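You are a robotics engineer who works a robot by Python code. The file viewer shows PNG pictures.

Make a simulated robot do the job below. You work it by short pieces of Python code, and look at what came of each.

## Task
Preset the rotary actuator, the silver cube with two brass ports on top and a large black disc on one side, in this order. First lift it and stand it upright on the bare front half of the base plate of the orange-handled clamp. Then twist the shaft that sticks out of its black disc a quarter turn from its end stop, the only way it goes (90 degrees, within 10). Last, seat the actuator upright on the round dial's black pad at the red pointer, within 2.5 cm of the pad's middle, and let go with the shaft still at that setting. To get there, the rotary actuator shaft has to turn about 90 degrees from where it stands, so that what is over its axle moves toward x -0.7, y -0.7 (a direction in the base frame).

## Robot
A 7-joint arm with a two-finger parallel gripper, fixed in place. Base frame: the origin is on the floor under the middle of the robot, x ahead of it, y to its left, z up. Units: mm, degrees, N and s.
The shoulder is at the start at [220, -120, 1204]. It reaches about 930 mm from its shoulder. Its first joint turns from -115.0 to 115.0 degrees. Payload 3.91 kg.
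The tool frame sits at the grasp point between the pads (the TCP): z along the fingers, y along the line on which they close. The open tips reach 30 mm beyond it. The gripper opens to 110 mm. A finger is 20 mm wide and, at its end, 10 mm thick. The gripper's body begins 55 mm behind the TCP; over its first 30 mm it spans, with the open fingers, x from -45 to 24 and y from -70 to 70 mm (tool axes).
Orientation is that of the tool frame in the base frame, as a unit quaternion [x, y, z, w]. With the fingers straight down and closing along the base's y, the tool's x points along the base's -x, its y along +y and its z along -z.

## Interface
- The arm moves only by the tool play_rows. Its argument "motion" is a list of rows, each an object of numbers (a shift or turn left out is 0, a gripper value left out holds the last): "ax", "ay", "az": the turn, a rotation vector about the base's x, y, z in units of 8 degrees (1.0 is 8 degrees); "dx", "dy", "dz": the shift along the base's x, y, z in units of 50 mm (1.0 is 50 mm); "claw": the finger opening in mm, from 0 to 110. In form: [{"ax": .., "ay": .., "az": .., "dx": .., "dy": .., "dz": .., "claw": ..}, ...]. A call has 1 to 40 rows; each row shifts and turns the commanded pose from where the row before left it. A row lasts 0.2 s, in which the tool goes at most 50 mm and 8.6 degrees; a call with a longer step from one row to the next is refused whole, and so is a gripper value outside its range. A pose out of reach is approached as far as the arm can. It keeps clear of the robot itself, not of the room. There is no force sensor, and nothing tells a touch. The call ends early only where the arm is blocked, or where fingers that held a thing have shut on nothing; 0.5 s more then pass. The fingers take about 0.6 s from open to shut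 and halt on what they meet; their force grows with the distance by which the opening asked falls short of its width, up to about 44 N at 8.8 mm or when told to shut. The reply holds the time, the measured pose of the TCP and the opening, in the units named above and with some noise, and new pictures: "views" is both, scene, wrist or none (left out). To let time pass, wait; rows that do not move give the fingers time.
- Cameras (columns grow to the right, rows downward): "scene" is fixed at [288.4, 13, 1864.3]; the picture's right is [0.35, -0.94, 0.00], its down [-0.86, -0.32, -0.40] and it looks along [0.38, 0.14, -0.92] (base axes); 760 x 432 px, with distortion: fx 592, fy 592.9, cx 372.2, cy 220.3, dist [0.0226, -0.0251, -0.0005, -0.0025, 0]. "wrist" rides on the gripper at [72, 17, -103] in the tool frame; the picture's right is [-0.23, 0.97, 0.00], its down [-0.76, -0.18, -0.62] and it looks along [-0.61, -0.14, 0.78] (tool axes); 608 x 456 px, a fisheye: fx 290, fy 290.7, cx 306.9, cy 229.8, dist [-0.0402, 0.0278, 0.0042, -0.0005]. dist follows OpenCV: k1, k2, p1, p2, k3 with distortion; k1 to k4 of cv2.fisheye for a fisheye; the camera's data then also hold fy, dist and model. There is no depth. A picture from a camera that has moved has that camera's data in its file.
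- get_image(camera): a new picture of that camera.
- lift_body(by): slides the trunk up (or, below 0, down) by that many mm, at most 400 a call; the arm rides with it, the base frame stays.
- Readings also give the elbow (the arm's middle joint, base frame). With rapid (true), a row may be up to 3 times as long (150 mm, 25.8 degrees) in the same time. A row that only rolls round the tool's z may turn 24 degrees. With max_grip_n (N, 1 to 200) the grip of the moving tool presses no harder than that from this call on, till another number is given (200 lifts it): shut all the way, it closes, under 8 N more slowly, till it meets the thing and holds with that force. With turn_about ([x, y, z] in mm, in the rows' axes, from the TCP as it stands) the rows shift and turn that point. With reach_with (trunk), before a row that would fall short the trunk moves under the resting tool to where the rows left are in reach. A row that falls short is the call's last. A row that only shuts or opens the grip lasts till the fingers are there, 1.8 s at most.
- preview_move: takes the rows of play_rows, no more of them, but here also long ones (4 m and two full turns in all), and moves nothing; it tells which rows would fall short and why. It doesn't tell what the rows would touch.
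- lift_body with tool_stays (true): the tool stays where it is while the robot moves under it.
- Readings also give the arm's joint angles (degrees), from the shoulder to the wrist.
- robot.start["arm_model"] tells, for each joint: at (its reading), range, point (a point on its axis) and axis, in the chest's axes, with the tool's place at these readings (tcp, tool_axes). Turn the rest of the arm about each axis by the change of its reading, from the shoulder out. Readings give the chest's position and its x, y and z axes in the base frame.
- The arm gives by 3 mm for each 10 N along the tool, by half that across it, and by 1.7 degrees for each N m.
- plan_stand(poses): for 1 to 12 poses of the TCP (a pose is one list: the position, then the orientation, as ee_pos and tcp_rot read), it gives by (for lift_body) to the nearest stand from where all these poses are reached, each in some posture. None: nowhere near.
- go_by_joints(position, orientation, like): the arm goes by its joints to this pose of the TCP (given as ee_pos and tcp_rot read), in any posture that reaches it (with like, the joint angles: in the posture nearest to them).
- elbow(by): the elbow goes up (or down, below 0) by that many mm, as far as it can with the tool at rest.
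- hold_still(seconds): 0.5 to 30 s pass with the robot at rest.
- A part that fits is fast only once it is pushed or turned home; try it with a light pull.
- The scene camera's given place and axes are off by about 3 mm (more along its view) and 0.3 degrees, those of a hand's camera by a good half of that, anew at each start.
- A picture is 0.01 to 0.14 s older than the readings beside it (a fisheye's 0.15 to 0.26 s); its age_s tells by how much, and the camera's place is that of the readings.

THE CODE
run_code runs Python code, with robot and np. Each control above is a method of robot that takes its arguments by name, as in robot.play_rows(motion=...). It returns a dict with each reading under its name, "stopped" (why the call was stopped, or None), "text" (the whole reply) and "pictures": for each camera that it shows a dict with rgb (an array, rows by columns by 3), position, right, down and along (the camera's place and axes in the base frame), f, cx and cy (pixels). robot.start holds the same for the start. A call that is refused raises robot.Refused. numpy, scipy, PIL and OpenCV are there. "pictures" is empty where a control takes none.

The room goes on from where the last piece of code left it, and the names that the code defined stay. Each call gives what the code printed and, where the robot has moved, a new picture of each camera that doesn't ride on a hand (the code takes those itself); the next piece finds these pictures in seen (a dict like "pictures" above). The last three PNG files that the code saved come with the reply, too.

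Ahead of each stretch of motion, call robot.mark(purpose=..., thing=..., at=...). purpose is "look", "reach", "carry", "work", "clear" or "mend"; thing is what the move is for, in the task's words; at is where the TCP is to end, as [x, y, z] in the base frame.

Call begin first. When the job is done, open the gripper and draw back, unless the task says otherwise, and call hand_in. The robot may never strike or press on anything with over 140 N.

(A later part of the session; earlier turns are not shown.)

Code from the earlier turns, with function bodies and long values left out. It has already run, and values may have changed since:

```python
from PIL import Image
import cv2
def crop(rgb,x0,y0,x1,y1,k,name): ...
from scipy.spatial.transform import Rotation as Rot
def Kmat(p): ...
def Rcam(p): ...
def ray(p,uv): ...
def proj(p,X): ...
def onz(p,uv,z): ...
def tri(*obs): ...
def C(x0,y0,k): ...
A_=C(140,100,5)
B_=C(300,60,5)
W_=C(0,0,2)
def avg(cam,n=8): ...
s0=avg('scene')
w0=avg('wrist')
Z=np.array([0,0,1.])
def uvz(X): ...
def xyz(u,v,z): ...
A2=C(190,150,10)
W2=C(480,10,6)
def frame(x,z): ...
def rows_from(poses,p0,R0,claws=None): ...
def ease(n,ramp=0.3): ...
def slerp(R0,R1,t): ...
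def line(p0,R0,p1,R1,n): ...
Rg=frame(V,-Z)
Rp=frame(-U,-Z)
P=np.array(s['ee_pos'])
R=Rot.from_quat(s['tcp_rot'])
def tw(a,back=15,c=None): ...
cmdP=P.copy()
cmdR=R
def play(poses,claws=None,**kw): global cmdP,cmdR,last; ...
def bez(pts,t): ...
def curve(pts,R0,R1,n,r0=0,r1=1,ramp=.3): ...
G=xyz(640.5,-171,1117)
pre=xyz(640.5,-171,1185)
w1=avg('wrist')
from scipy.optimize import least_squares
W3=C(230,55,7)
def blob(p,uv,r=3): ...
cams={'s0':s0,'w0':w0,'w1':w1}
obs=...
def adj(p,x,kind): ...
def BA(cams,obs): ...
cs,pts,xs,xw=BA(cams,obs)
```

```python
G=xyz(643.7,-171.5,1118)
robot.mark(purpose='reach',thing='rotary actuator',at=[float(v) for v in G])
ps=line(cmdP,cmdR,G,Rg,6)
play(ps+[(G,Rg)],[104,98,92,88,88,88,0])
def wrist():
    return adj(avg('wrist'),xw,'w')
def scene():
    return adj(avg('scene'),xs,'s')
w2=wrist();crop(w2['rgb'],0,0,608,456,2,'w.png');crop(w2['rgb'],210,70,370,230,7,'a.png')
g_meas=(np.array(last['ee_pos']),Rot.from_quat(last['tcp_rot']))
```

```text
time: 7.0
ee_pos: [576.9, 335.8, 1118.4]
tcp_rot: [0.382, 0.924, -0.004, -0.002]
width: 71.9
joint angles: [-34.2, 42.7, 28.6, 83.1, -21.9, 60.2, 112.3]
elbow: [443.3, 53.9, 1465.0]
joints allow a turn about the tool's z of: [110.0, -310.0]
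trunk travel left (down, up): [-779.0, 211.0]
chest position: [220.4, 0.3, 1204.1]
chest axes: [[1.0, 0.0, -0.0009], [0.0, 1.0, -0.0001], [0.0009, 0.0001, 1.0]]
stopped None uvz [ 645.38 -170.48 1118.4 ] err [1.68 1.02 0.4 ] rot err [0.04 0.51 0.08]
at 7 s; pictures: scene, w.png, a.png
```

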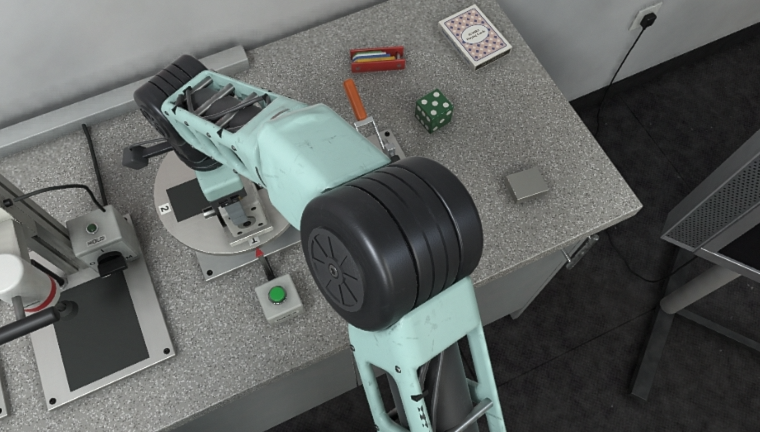

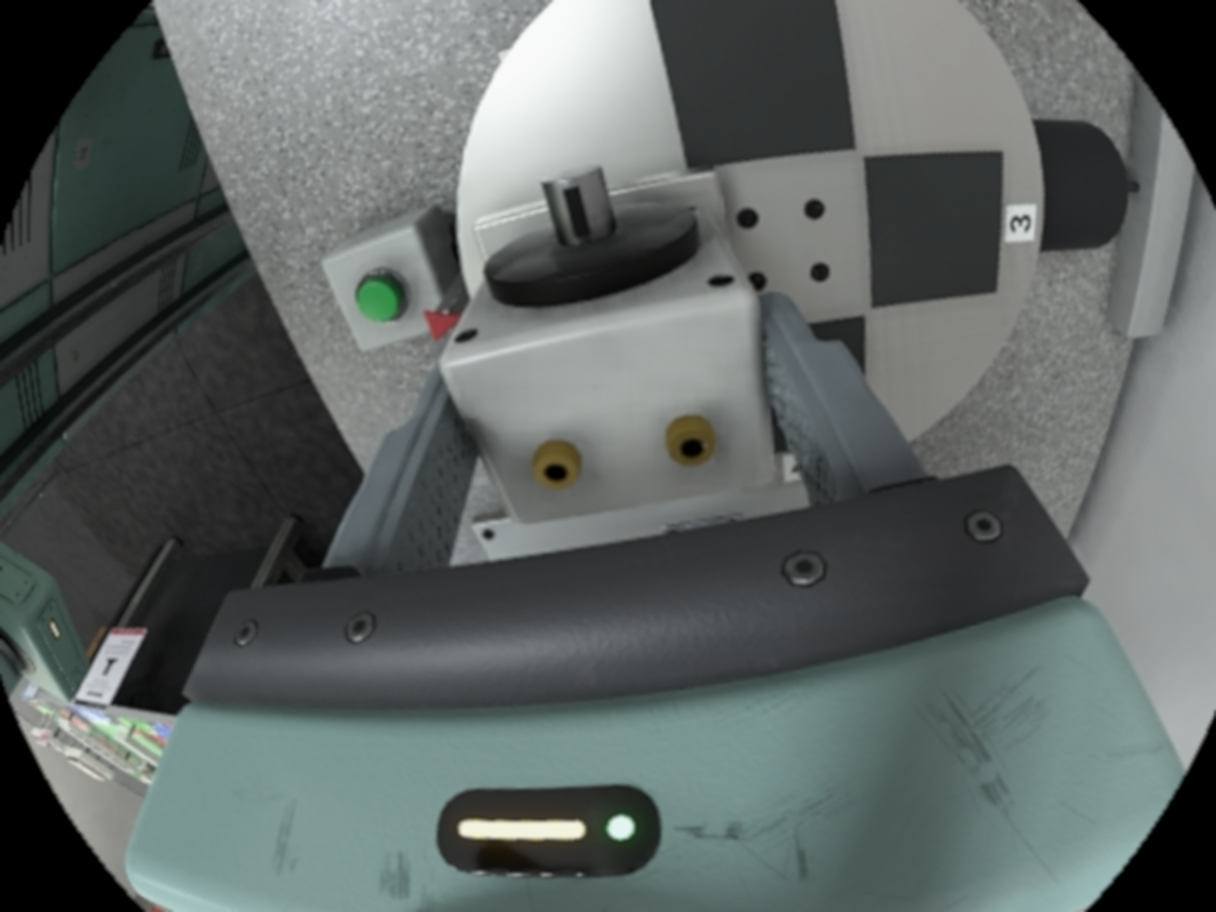

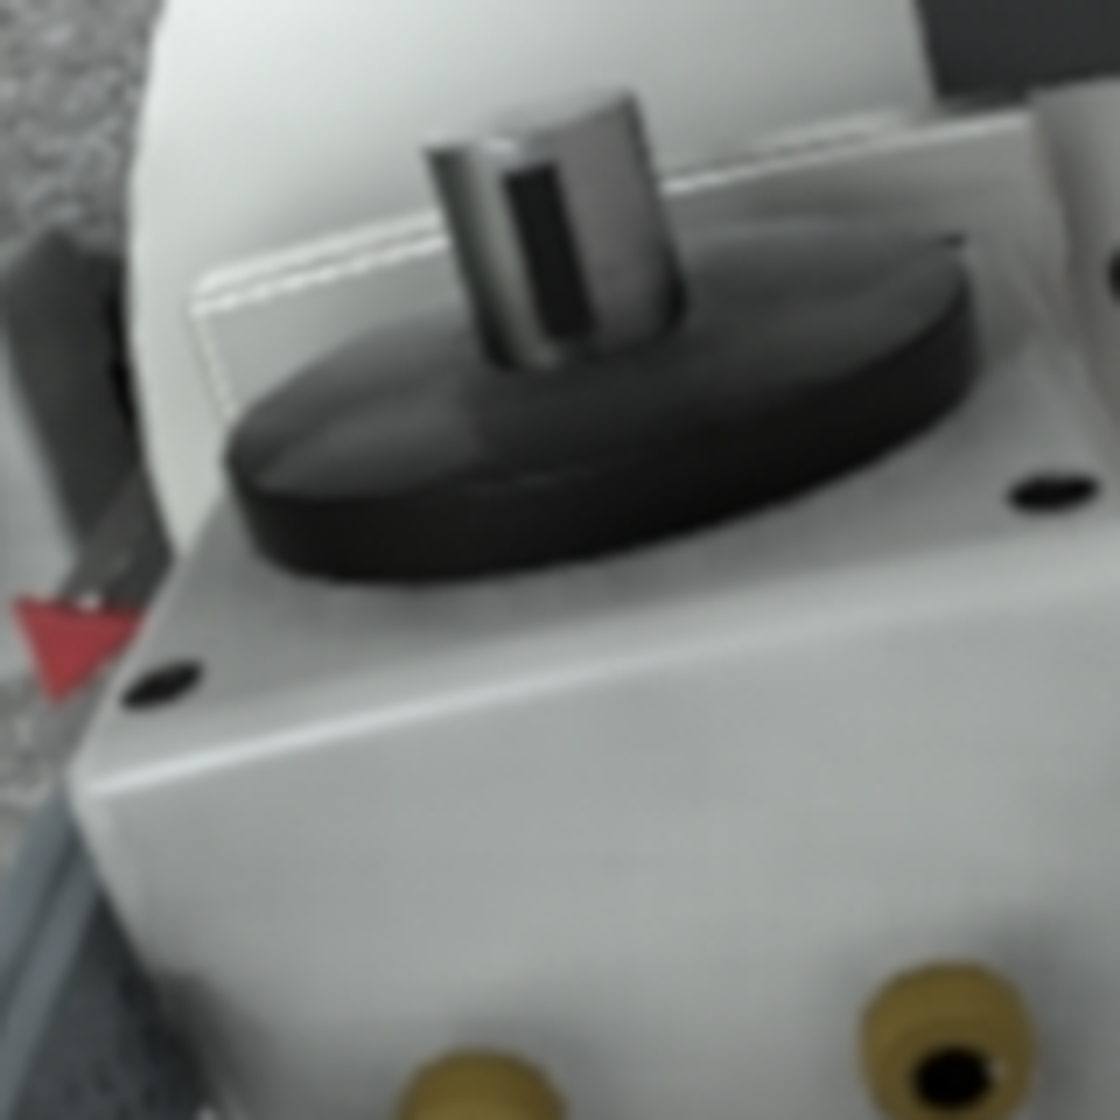

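```python
from scipy.interpolate import splprep,splev,BSpline
def spl(ctrl,R0,R1,n,r0=0,r1=1,ramp=.3):
    ctrl=np.array(ctrl,float);k=2;m=len(ctrl)
    t=np.r_[[0]*k,np.linspace(0,1,m-k+1),[1]*k];b=BSpline(t,ctrl,k)
    ts=np.linspace(0,1,800);X=b(ts);L=np.r_[0,np.cumsum(np.linalg.norm(np.diff(X,axis=0),axis=1))];L/=L[-1]
    return [(b(np.interp(e,L,ts)),slerp(R0,R1,np.clip((e-r0)/(r1-r0),0,1))) for e in ease(n,ramp)]
PL=xyz(545,-422,1021.5)
robot.mark(purpose='carry',thing='rotary actuator',at=[float(v) for v in PL])
ps=spl([G,G+Z*25,G+Z*55,xyz(545,-300,1170),xyz(540,-422,1140),PL+Z*50,PL+Z*18],Rg,Rp,24,.1,.8)
for p,r in ps: print(uvz(p),round(np.degrees((r*Rg.inv()).magnitude())))
play(ps)
w3=wrist();crop(w3['rgb'],0,0,608,456,2,'w.png');crop(w3['rgb'],210,70,370,230,7,'a.png')
s3=scene();crop(s3['rgb'],140,100,480,330,4,'b.png')
```

```text
[ 643.7  -171.5  1119.72] 0
[ 643.7  -171.5  1124.87] 0
[ 643.7  -171.5  1133.45] 0
[ 643.7  -171.5  1145.46] 0
[ 643.23 -172.11 1160.77] 0
[ 633.   -185.43 1168.39] 6
[ 619.5  -203.   1170.92] 13
[ 604.46 -222.59 1171.63] 21
[ 589.47 -242.25 1171.31] 28
[ 575.63 -262.69 1170.27] 36
[ 563.58 -284.18 1168.4 ] 44
[ 553.78 -306.68 1165.59] 51
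[ 546.74 -330.03 1161.71] 59
[ 542.95 -353.91 1156.69] 67
[ 541.87 -377.71 1150.14] 74
[ 541.3  -400.13 1139.87] 82
[ 541.52 -417.6  1122.76] 90
[ 542.82 -422.   1101.24] 90
[ 543.93 -422.   1082.39] 90
[ 544.55 -422.   1066.96] 90
[ 544.86 -422.   1054.95] 90
[ 544.97 -422.   1046.37] 90
[ 545.   -422.   1041.22] 90
[ 545.  -422.  1039.5] 90
time: 12.9
ee_pos: [683.8, 88.6, 1041.0]
tcp_rot: [-0.383, 0.924, 0.0, 0.001]
width: 71.9
joint angles: [6.5, 45.9, 43.6, 103.1, -41.7, 48.3, 12.6]
elbow: [513.7, -126.8, 1449.6]
joints allow a turn about the tool's z of: [240.0, -200.0]
trunk travel left (down, up): [-779.0, 211.0]
chest position: [221.9, -0.9, 1202.9]
chest axes: [[1.0, 0.0, -0.0014], [0.0, 1.0, 0.0003], [0.0014, -0.0003, 1.0]]
stopped None uvz [ 546.17 -420.87 1041.  ] err [1.17 1.13 1.5 ] rot err [-0.04 -0.11  0.03]
at 13 s; pictures: scene, w.png, a.png, b.png
```

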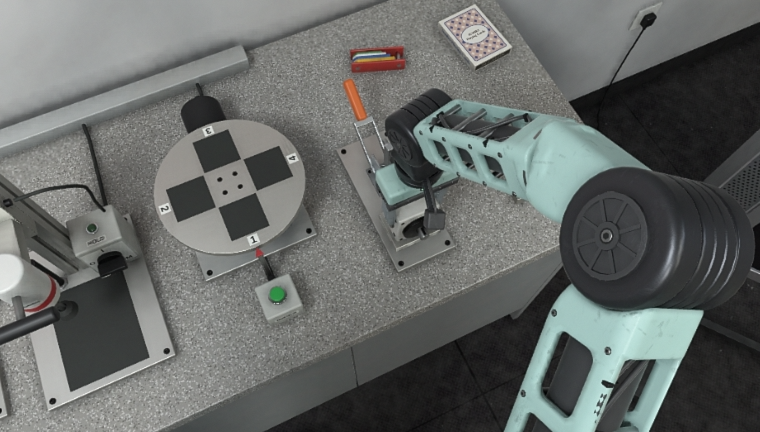

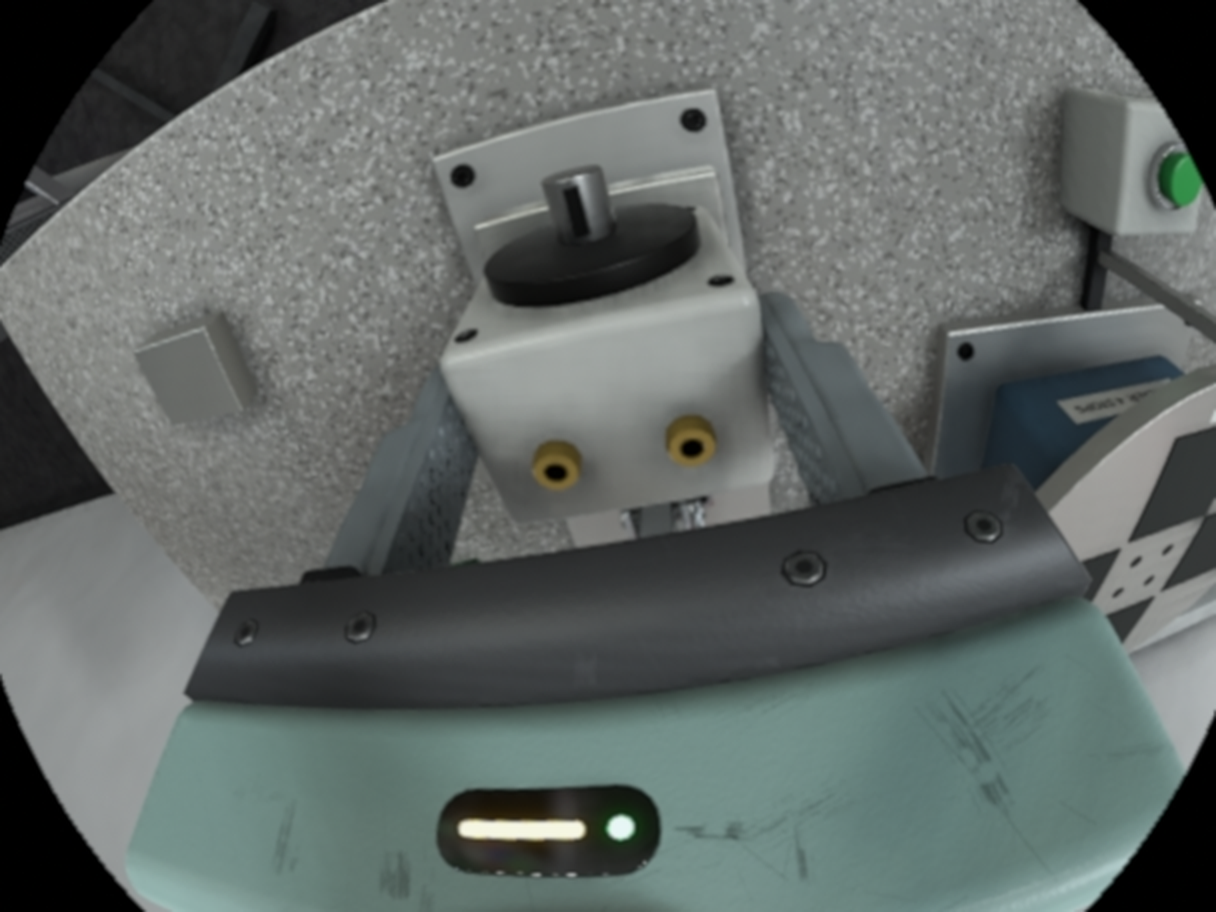

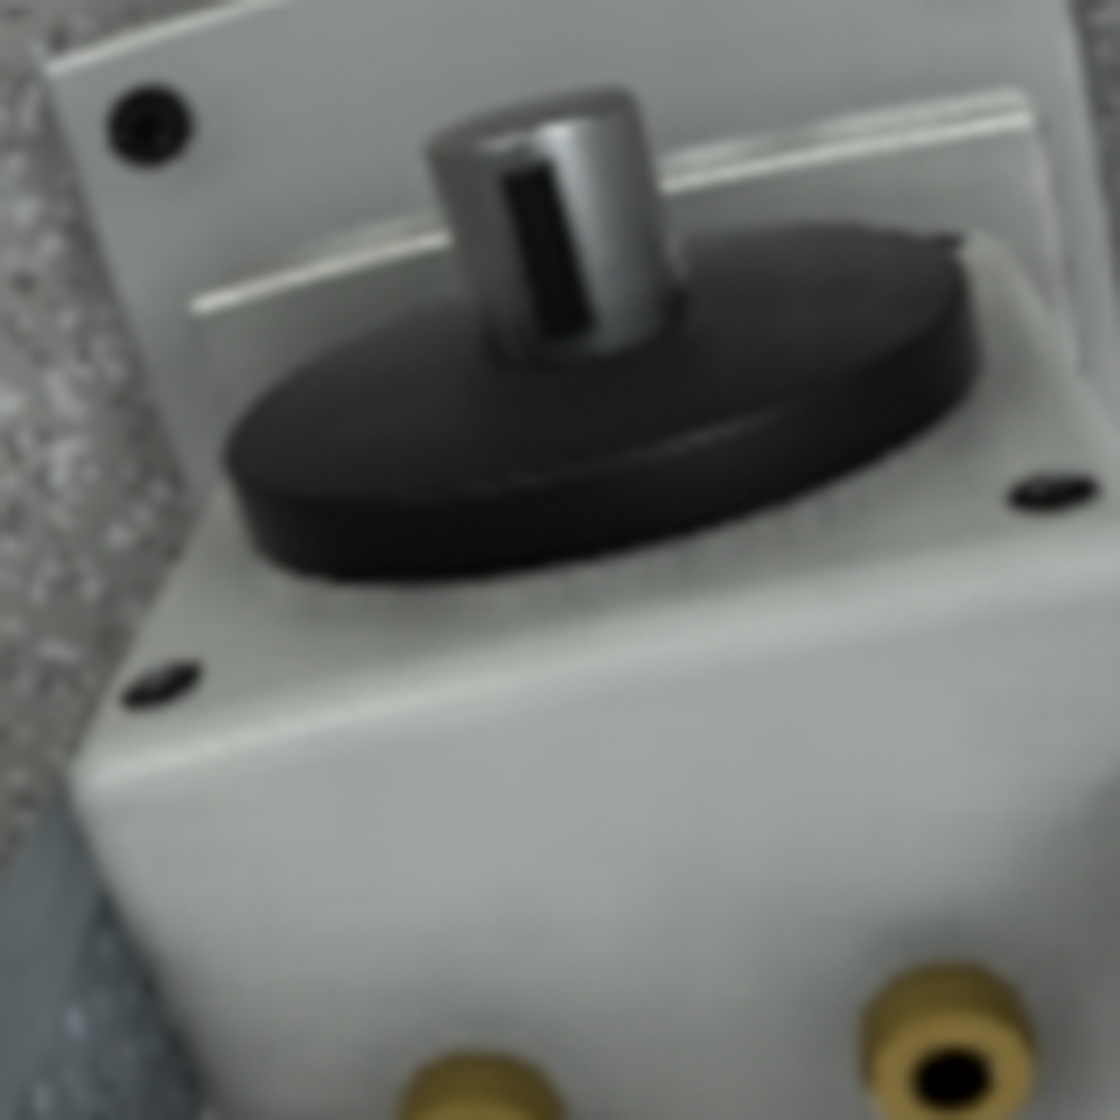

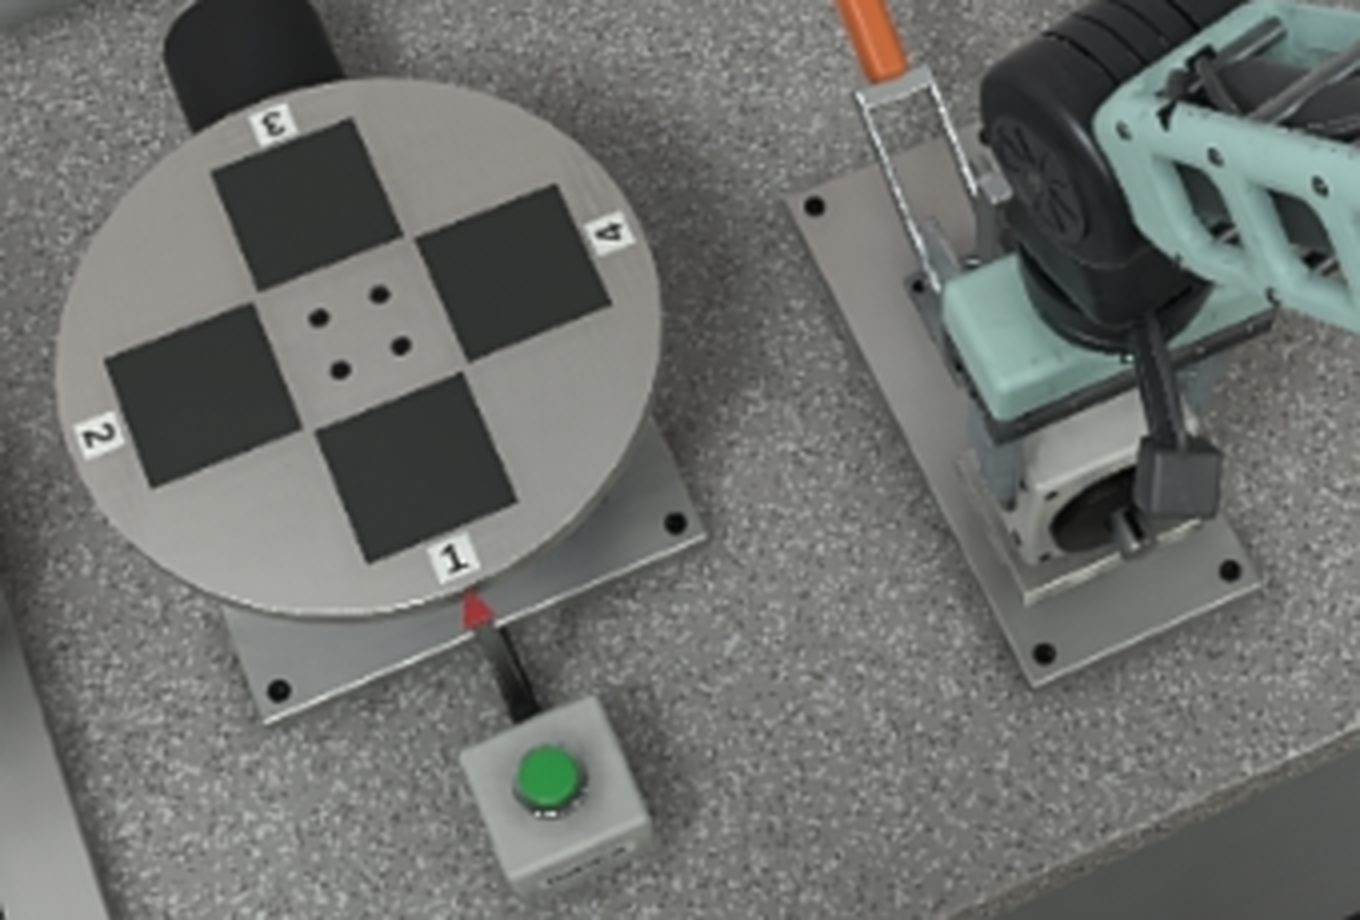

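```python
def unadj(p,x):
    q=dict(p);Rn=Rcam(p);Rc=Rn@Rot.from_rotvec(np.radians(x[3:])).as_matrix().T
    q['position']=np.array(p['position'])-Rc@x[:3];q['right'],q['down'],q['along']=Rc.T;return q
cams['w2']=unadj(w2,xw);cams['w3']=unadj(w3,xw);cams['s3']=unadj(s3,xs)
B3=C(140,100,4)
obs['cFL']['w3']=blob(w3,W_(693,120),8);obs['cFR']['w3']=blob(w3,W_(462,176),8);obs['dFR']['w3']=blob(w3,W_(965,351),6)
obs['cFL']['w2']=blob(w2,W_(488,534),4)
obs['btn']['w3']=W_(1185,178);obs['btn']['w2']=W_(378,298)
obs['l3']['w2']=W_(1020,223);obs['p3a']['w2']=W_(997,291);obs['p3b']['w2']=W_(872,307);obs['p3c']['w2']=W_(864,157);obs['p3d']['w2']=W_(1003,151);obs['p2a']['w2']=W_(854,149);obs['p4c']['w2']=W_(864,317)
for n,a,b,c in [('h1',(319,318),(773,174),(814,209)),('h2',(379,294),(780,223),(820,272)),('h3',(340,370),(721,181),(747,218))]:
    obs[n]={'s3':blob(s3,B3(*a),4),'w1':blob(w1,W_(*b),6),'w2':blob(w2,W_(*c),7)}
cs,pts,xs,xw=BA(cams,obs)
pad=np.mean([onz(cs['s3'],B3(*a),pts['p3b'][2]) for a in [(314,431),(464,371),(518,501),(368,565)]],0);print('pad',uvz(pad))
for a,b in [((1035,686),(716,90)),((1262,583),(433,160))]:
    X,e=tri((cs['s3'],B3(*a)),(cs['w3'],W_(*b)));print('plate corner',uvz(X),e)
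```

```text
cost 37.73908734555226 91 scene [ 1.82 -0.06  0.29  0.26 -0.1   0.24] wrist [ 0.98  1.37  2.39 -0.19  0.1   0.14] [0.76 1.31 1.64 0.11 0.1  0.09]
cFL [ 500.28 -379.6   924.02] [0.64 0.68 2.16]
cFR [ 500.22 -468.06  923.7 ] [0.72 0.7  2.33]
cBL [ 739.11 -379.39  924.13] [0.77 0.58 2.36]
dFR [ 621.43 -261.95  923.7 ] [0.6  0.87 2.24]
dFL [621.12 -83.18 923.34] [0.84 1.33 2.81]
btn [ 524.27 -172.35  965.76] [0.74 0.71 2.02]
l4 [ 709.74 -279.94 1019.25] [0.63 0.53 2.15]
l3 [ 817.26 -172.89 1018.62] [0.89 0.75 2.29]
port1 [ 628.38 -180.62 1116.3 ] [0.64 0.58 2.01]
port2 [ 660.53 -180.26 1117.56] [0.68 0.59 2.09]
p4a [ 740.79 -268.7  1019.33] [0.68 0.54 2.18]
p4b [ 679.36 -268.59 1019.  ] [0.6  0.54 2.13]
p4c [ 740.79 -207.34 1019.27] [0.68 0.56 2.17]
p3a [ 806.18 -203.12 1019.3 ] [0.84 0.65 2.24]
p3b [ 744.36 -203.42 1019.26] [0.68 0.57 2.18]
p3c [ 744.26 -141.96 1018.93] [0.87 0.71 2.56]
p3d [ 808.07 -142.28 1016.73] [1.25 0.97 2.78]
p2a [ 740.31 -138.29 1019.91] [0.86 0.71 2.57]
p2b [ 679.29  -76.82 1018.83] [0.77 0.79 2.4 ]
tFR [ 610.09 -201.03 1111.33] [0.75 0.75 2.13]
tBR [ 680.03 -201.74 1110.26] [0.84 0.7  2.23]
tFL [ 609.93 -149.87 1111.42] [0.8  0.82 2.37]
tBL [ 679.04 -149.25 1110.55] [0.94 0.73 2.78]
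fFL [ 603.7  -139.09 1031.51] [0.83 0.82 2.32]
key [ 644.62 -131.38 1081.93] [0.83 0.78 2.72]
boss [ 604.39 -174.48 1071.75] [0.76 0.98 2.3 ]
h1 [ 722.29 -159.75 1019.69] [0.77 0.62 2.38]
h2 [ 722.4  -185.25 1019.36] [0.76 0.58 2.3 ]
h3 [ 696.47 -159.72 1020.14] [0.7 0.6 2.3]
pad [ 644.57 -172.77 1019.26]
plate corner [ 489.67 -369.46  923.6 ] [0.9, 0.9]
plate corner [ 490.59 -478.85  919.5 ] [0.2, 0.2]
at 13 s; pictures: none, as the robot has not moved
```

```python
PL=xyz(545,-423,1019.5)
robot.mark(purpose='carry',thing='rotary actuator',at=[float(v) for v in PL])
p0=cmdP.copy()
play([(p0+(PL-p0)*t,Rp) for t in (.25,.55,.78,.92,1)])
w4=wrist();crop(w4['rgb'],210,70,370,230,7,'a.png')
s4=scene();crop(s4['rgb'],360,180,470,280,9,'b.png')
p_meas=(np.array(last['ee_pos']),Rot.from_quat(last['tcp_rot']))
```

```text
time: 14.0
ee_pos: [684.1, 87.2, 1022.1]
tcp_rot: [-0.383, 0.924, -0.003, 0.001]
width: 71.9
joint angles: [5.3, 47.5, 41.7, 103.3, -43.2, 46.3, 13.6]
elbow: [523.7, -123.3, 1442.4]
joints allow a turn about the tool's z of: [240.0, -200.0]
trunk travel left (down, up): [-779.0, 211.0]
chest position: [221.7, -1.0, 1203.0]
chest axes: [[1.0, 0.0, -0.0013], [0.0, 1.0, 0.0003], [0.0013, -0.0003, 1.0]]
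stopped None uvz [ 545.39 -422.07 1022.1 ] err [0.39 0.93 2.6 ] rot err [-0.36  0.03  0.03]
at 14 s; pictures: scene, a.png, b.png
```

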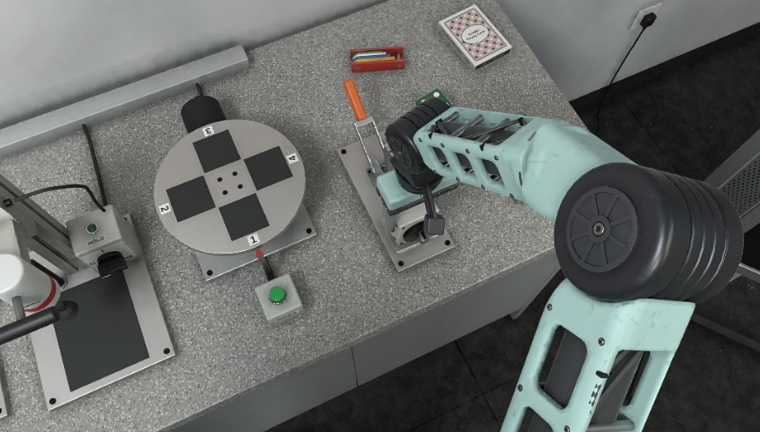

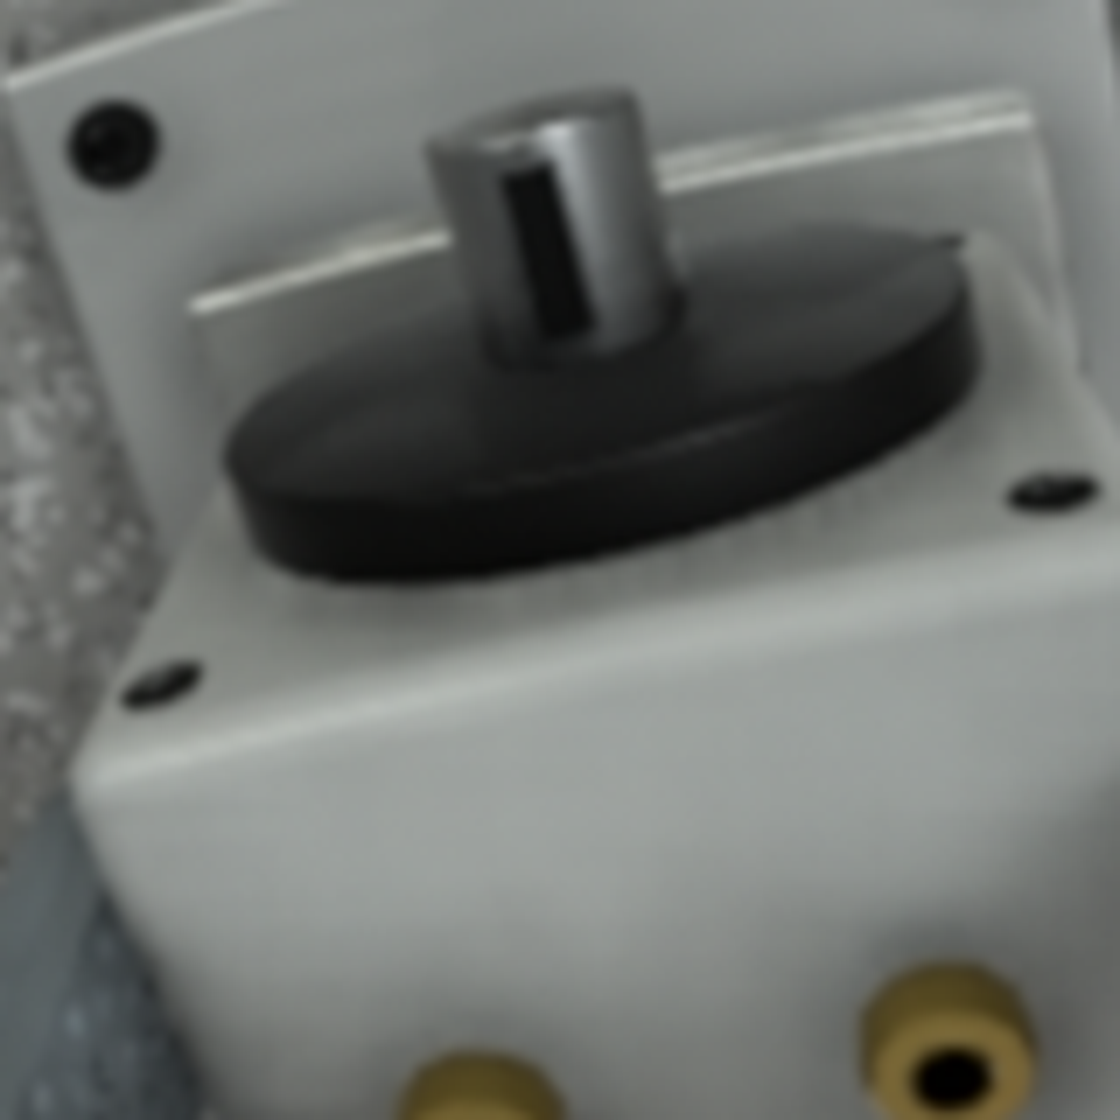

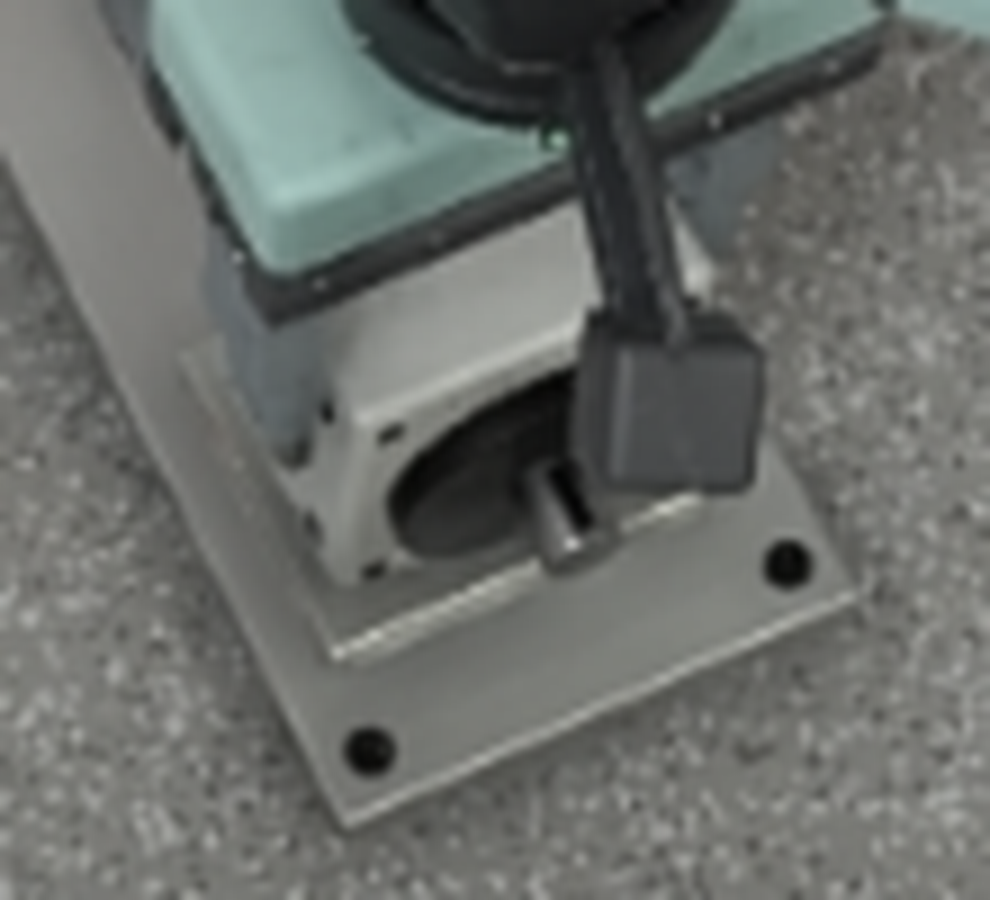

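```python
W4=C(210,70,7);B4=C(360,180,9)
for n,a,b in [('hole L',(390,434),(1053,492)),('foot FL',(335,657),(1032,119)),('key tip',(586,525),(528,170)),('key root',(558,463),(568,338)),('key mid',(572,494),(548,254)),('hole BL',(376,570),(945,241)),('end ctr',(578,551),(531,125))]:
    X,e=tri((s4,B4(*a)),(w4,W4(*b)));print(n,uvz(X),e)
for z in (974,976):
  for a in [(425,152),(636,95),(490,350),(687,300),(224,460),(968,275),(255,545),(980,355)]: print(z,a,uvz(onz(w4,W4(*a),z)))
for a in [(162,686),(1053,492)]: print(uvz(onz(w4,W4(*a),1007)))
for a in [(528,170),(568,338)]: print('key',uvz(onz(w4,W4(*a),983.5)))
def circ(u,v,z,r,n=90): return np.array([xyz(u,v+r*np.cos(t),z+r*np.sin(t)) for t in np.linspace(0,2*np.pi,n)])
def overlay(p,box,k,curves,name,gam=1):
    x0,y0,x1,y1=box
    rgb=(255*(p['rgb']/255.)**gam).astype(np.uint8)
    im=np.array(Image.fromarray(rgb).crop(box).resize(((x1-x0)*k,(y1-y0)*k),Image.LANCZOS))
    for c in curves:
        q=(proj(p,c)-[x0,y0]+.5)*k-.5
        cv2.polylines(im,[q.round().astype(np.int32)],False,(255,0,0),1,cv2.LINE_AA)
    Image.fromarray(im).save(name)
overlay(w4,(210,70,370,230),7,[circ(497,-422,975,8),circ(516,-422,975,8),circ(516,-422,975,30),circ(523,-422,975,30)],'a.png',.7)
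```

```text
hole L [ 525.59 -392.23 1007.8 ] [0.1, 0.1]
foot FL [ 517.46 -380.14  932.1 ] [0.4, 0.4]
key tip [ 502.75 -420.87  986.9 ] [0.1, 0.1]
key root [ 514.49 -421.01  989.9 ] [0.0, 0.0]
key mid [ 508.62 -420.94  988.3 ] [0.0, 0.0]
hole BL [ 524.39 -391.6   947.5 ] [0.1, 0.1]
end ctr [ 501.83 -420.52  976.5 ] [0.8, 0.8]
974 (425, 152) [ 501.74 -429.51  974.  ]
974 (636, 95) [ 501.32 -413.43  974.  ]
974 (490, 350) [ 518.37 -428.98  974.  ]
974 (687, 300) [ 517.99 -413.48  974.  ]
974 (224, 460) [ 521.6  -451.88  974.  ]
974 (968, 275) [ 520.34 -392.29  974.  ]
974 (255, 545) [ 529.36 -451.8   974.  ]
974 (980, 355) [ 526.96 -392.52  974.  ]
976 (425, 152) [ 501.41 -429.18  976.  ]
976 (636, 95) [ 501.  -413.3  976. ]
976 (490, 350) [ 517.82 -428.65  976.  ]
976 (687, 300) [ 517.44 -413.36  976.  ]
976 (224, 460) [ 521.   -451.25  976.  ]
976 (968, 275) [ 519.77 -392.46  976.  ]
976 (255, 545) [ 528.66 -451.17  976.  ]
976 (980, 355) [ 526.29 -392.68  976.  ]
[ 525.74 -450.73 1007.  ]
[ 525.77 -392.12 1007.  ]
key [ 503.32 -421.36  983.5 ]
key [ 516.25 -421.78  983.5 ]
at 14 s; pictures: a.png
```

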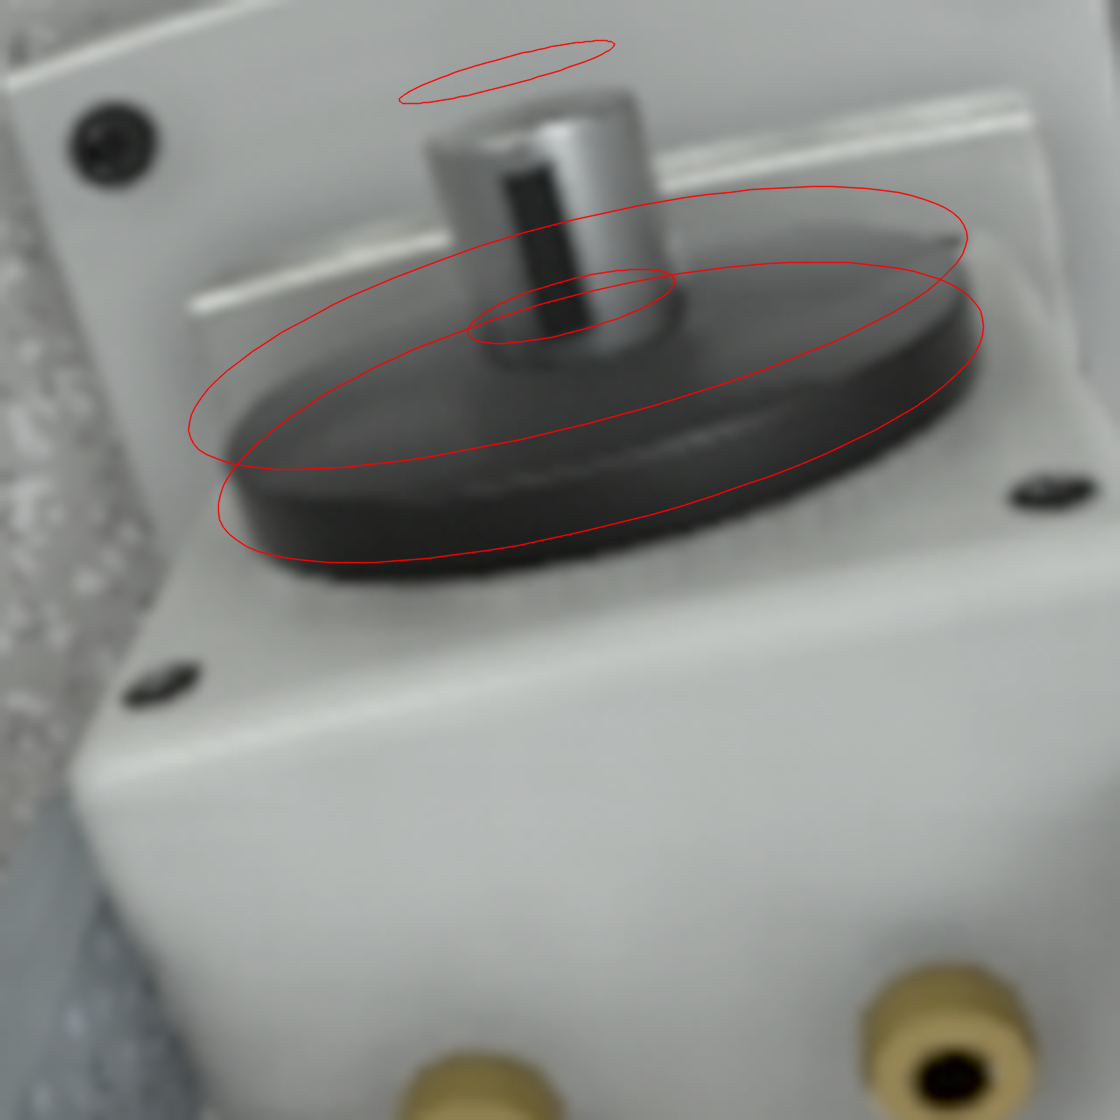

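```python
Pm,Rm=p_meas
def tool_on_y(p,uv,y,Pm,Rm):
    o,d=ray(p,uv);o=Rm.inv().apply(o-Pm);d=Rm.inv().apply(d);return o+d*(y-o[1])/d[1]
w0t=dict(w4);w0t['rgb']=w0['rgb']
for a in [(822,288),(826,352),(870,425),(903,483),(957,474),(885,365)]: print('R',tool_on_y(w4,W_(*a),55,Pm,Rm))
for a in [(403,376),(428,428),(405,495),(379,571),(297,583),(350,480)]: print('L',tool_on_y(w4,W_(*a),-55,Pm,Rm))
SH=xyz(504.5,-422.3,975.5)
poses=[(xyz(505,-423,1019.5),Rp)]+[tw(a,10,SH) for a in range(-40,61,10)]
print(robot.preview_move(motion=rows_from(poses,cmdP,cmdR))['text'])
def fing(y): return np.array([Pm+Rm.apply([x,y,z]) for x,z in [(10,zz) for zz in np.linspace(-50,30,20)]+[(-10,zz) for zz in np.linspace(30,-50,20)]])
w0t['rgb']=w1['rgb']
overlay(w0t,(110,110,540,320),3,[fing(55),fing(-55)],'a.png',.7)
```

```text
R [10.85 55.   21.29]
R [-6.61 55.   20.72]
R [ -6.73  55.   -10.71]
R [ -6.45  55.   -29.48]
R [ 11.05  55.   -47.1 ]
R [ 11.7   55.   -17.13]
L [  8.02 -55.    27.75]
L [ -9.9  -55.    27.72]
L [-11.23 -55.     0.71]
L [-11.63 -55.   -24.21]
L [  9.04 -55.   -45.02]
L [  7.63 -55.   -14.92]
every row is in reach
at 14 s; pictures: scene, a.png
```

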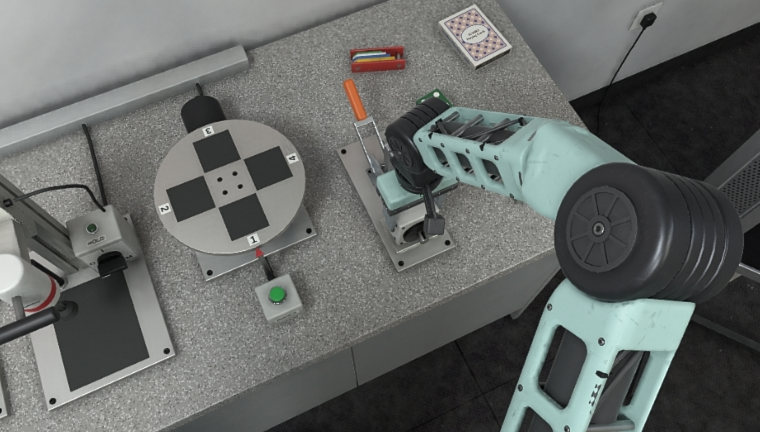

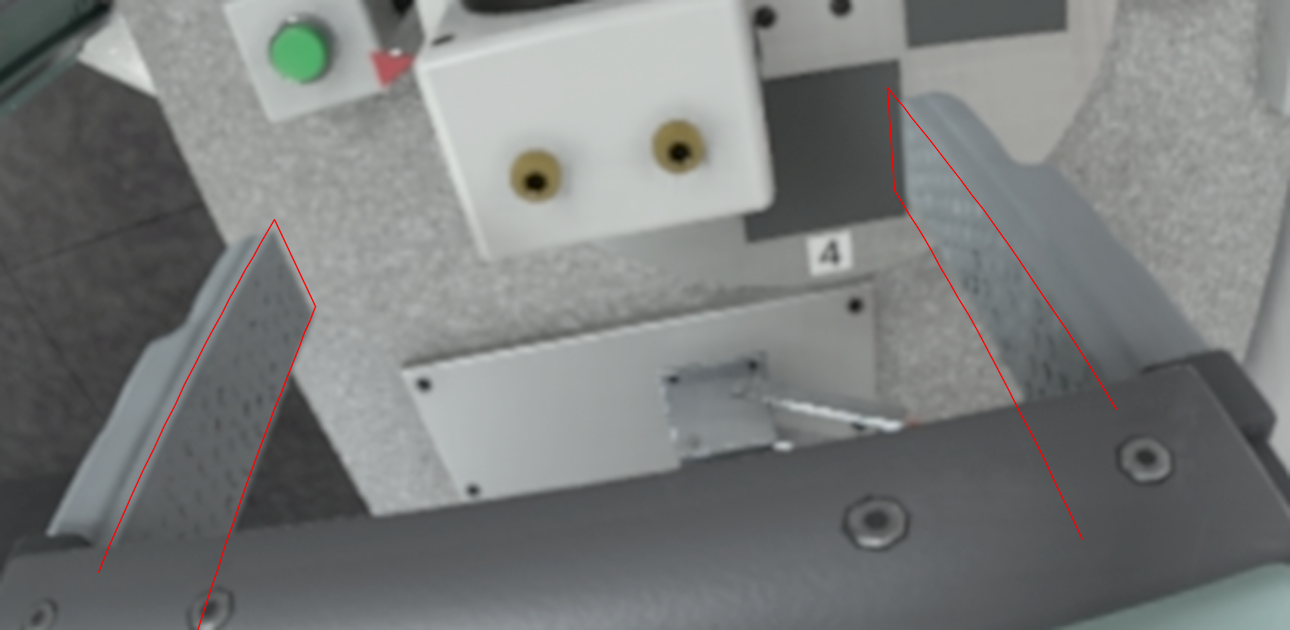

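```python
robot.mark(purpose='clear',thing='rotary actuator',at=[float(v) for v in PL])
play([(PL,Rp)],[92])
SH=xyz(504.5,-423,975)
robot.mark(purpose='reach',thing='rotary actuator shaft',at=[float(v) for v in tw(-40,10,SH)[0]])
ps=[];cl=[]
us=[541,532,520,509,503,501,501,501,501,501,501,501]
an=[0,0,0,-1,-4,-10,-17,-24,-30,-35,-38.5,-40]
bk=[45.5,46,46,45,43,39,34,28,23,19,16,15]
cl=[92,92,92,92,92,88,78,66,54,44,40,40]
for u,a,b in zip(us,an,bk): ps.append(tw(a,b,xyz(u,-423,975)))
play(ps,cl)
w5=wrist();crop(w5['rgb'],0,0,608,456,2,'w.png')
overlay(w5,(220,110,400,290),6,[circ(501.2,-421.4,976.5,8),circ(518.5,-421.4,976.5,8),circ(518.5,-421.4,976.5,29.5),circ(525.5,-421.4,976.5,29.5)],'a.png',.7)
s5=scene();crop(s5['rgb'],340,170,470,290,8,'b.png')
```

```text
time: 14.8
ee_pos: [684.9, 88.6, 1019.8]
tcp_rot: [-0.384, 0.924, -0.002, 0.001]
width: 91.6
joint angles: [5.2, 47.7, 41.5, 103.3, -43.3, 46.1, 13.6]
elbow: [522.8, -125.3, 1438.7]
joints allow a turn about the tool's z of: [240.0, -200.0]
trunk travel left (down, up): [-779.0, 211.0]
chest position: [221.5, -1.0, 1203.0]
chest axes: [[1.0, 0.0, -0.0011], [0.0, 1.0, 0.0003], [0.0011, -0.0003, 1.0]]
stopped None uvz [ 546.95 -421.65 1019.8 ] err [1.95 1.35 0.3 ] rot err [-0.26 -0.02  0.13]
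time: 17.6
ee_pos: [646.2, 63.3, 986.8]
tcp_rot: [-0.36, 0.868, -0.317, 0.132]
width: 40.0
joint angles: [-27.1, 44.9, 15.6, 118.2, -81.0, 51.6, 65.3]
elbow: [478.0, 27.2, 1449.0]
joints allow a turn about the tool's z of: [110.0, -230.0]
trunk travel left (down, up): [-779.0, 211.0]
chest position: [221.4, -0.7, 1203.0]
chest axes: [[1.0, 0.0, -0.001], [0.0, 1.0, 0.0001], [0.001, -0.0001, 1.0]]
stopped None uvz [ 501.69 -412.17  986.8 ] err [0.69 1.19 0.31] rot err [-0.15 -0.05  0.07]
at 18 s; pictures: scene, w.png, a.png, b.png
```

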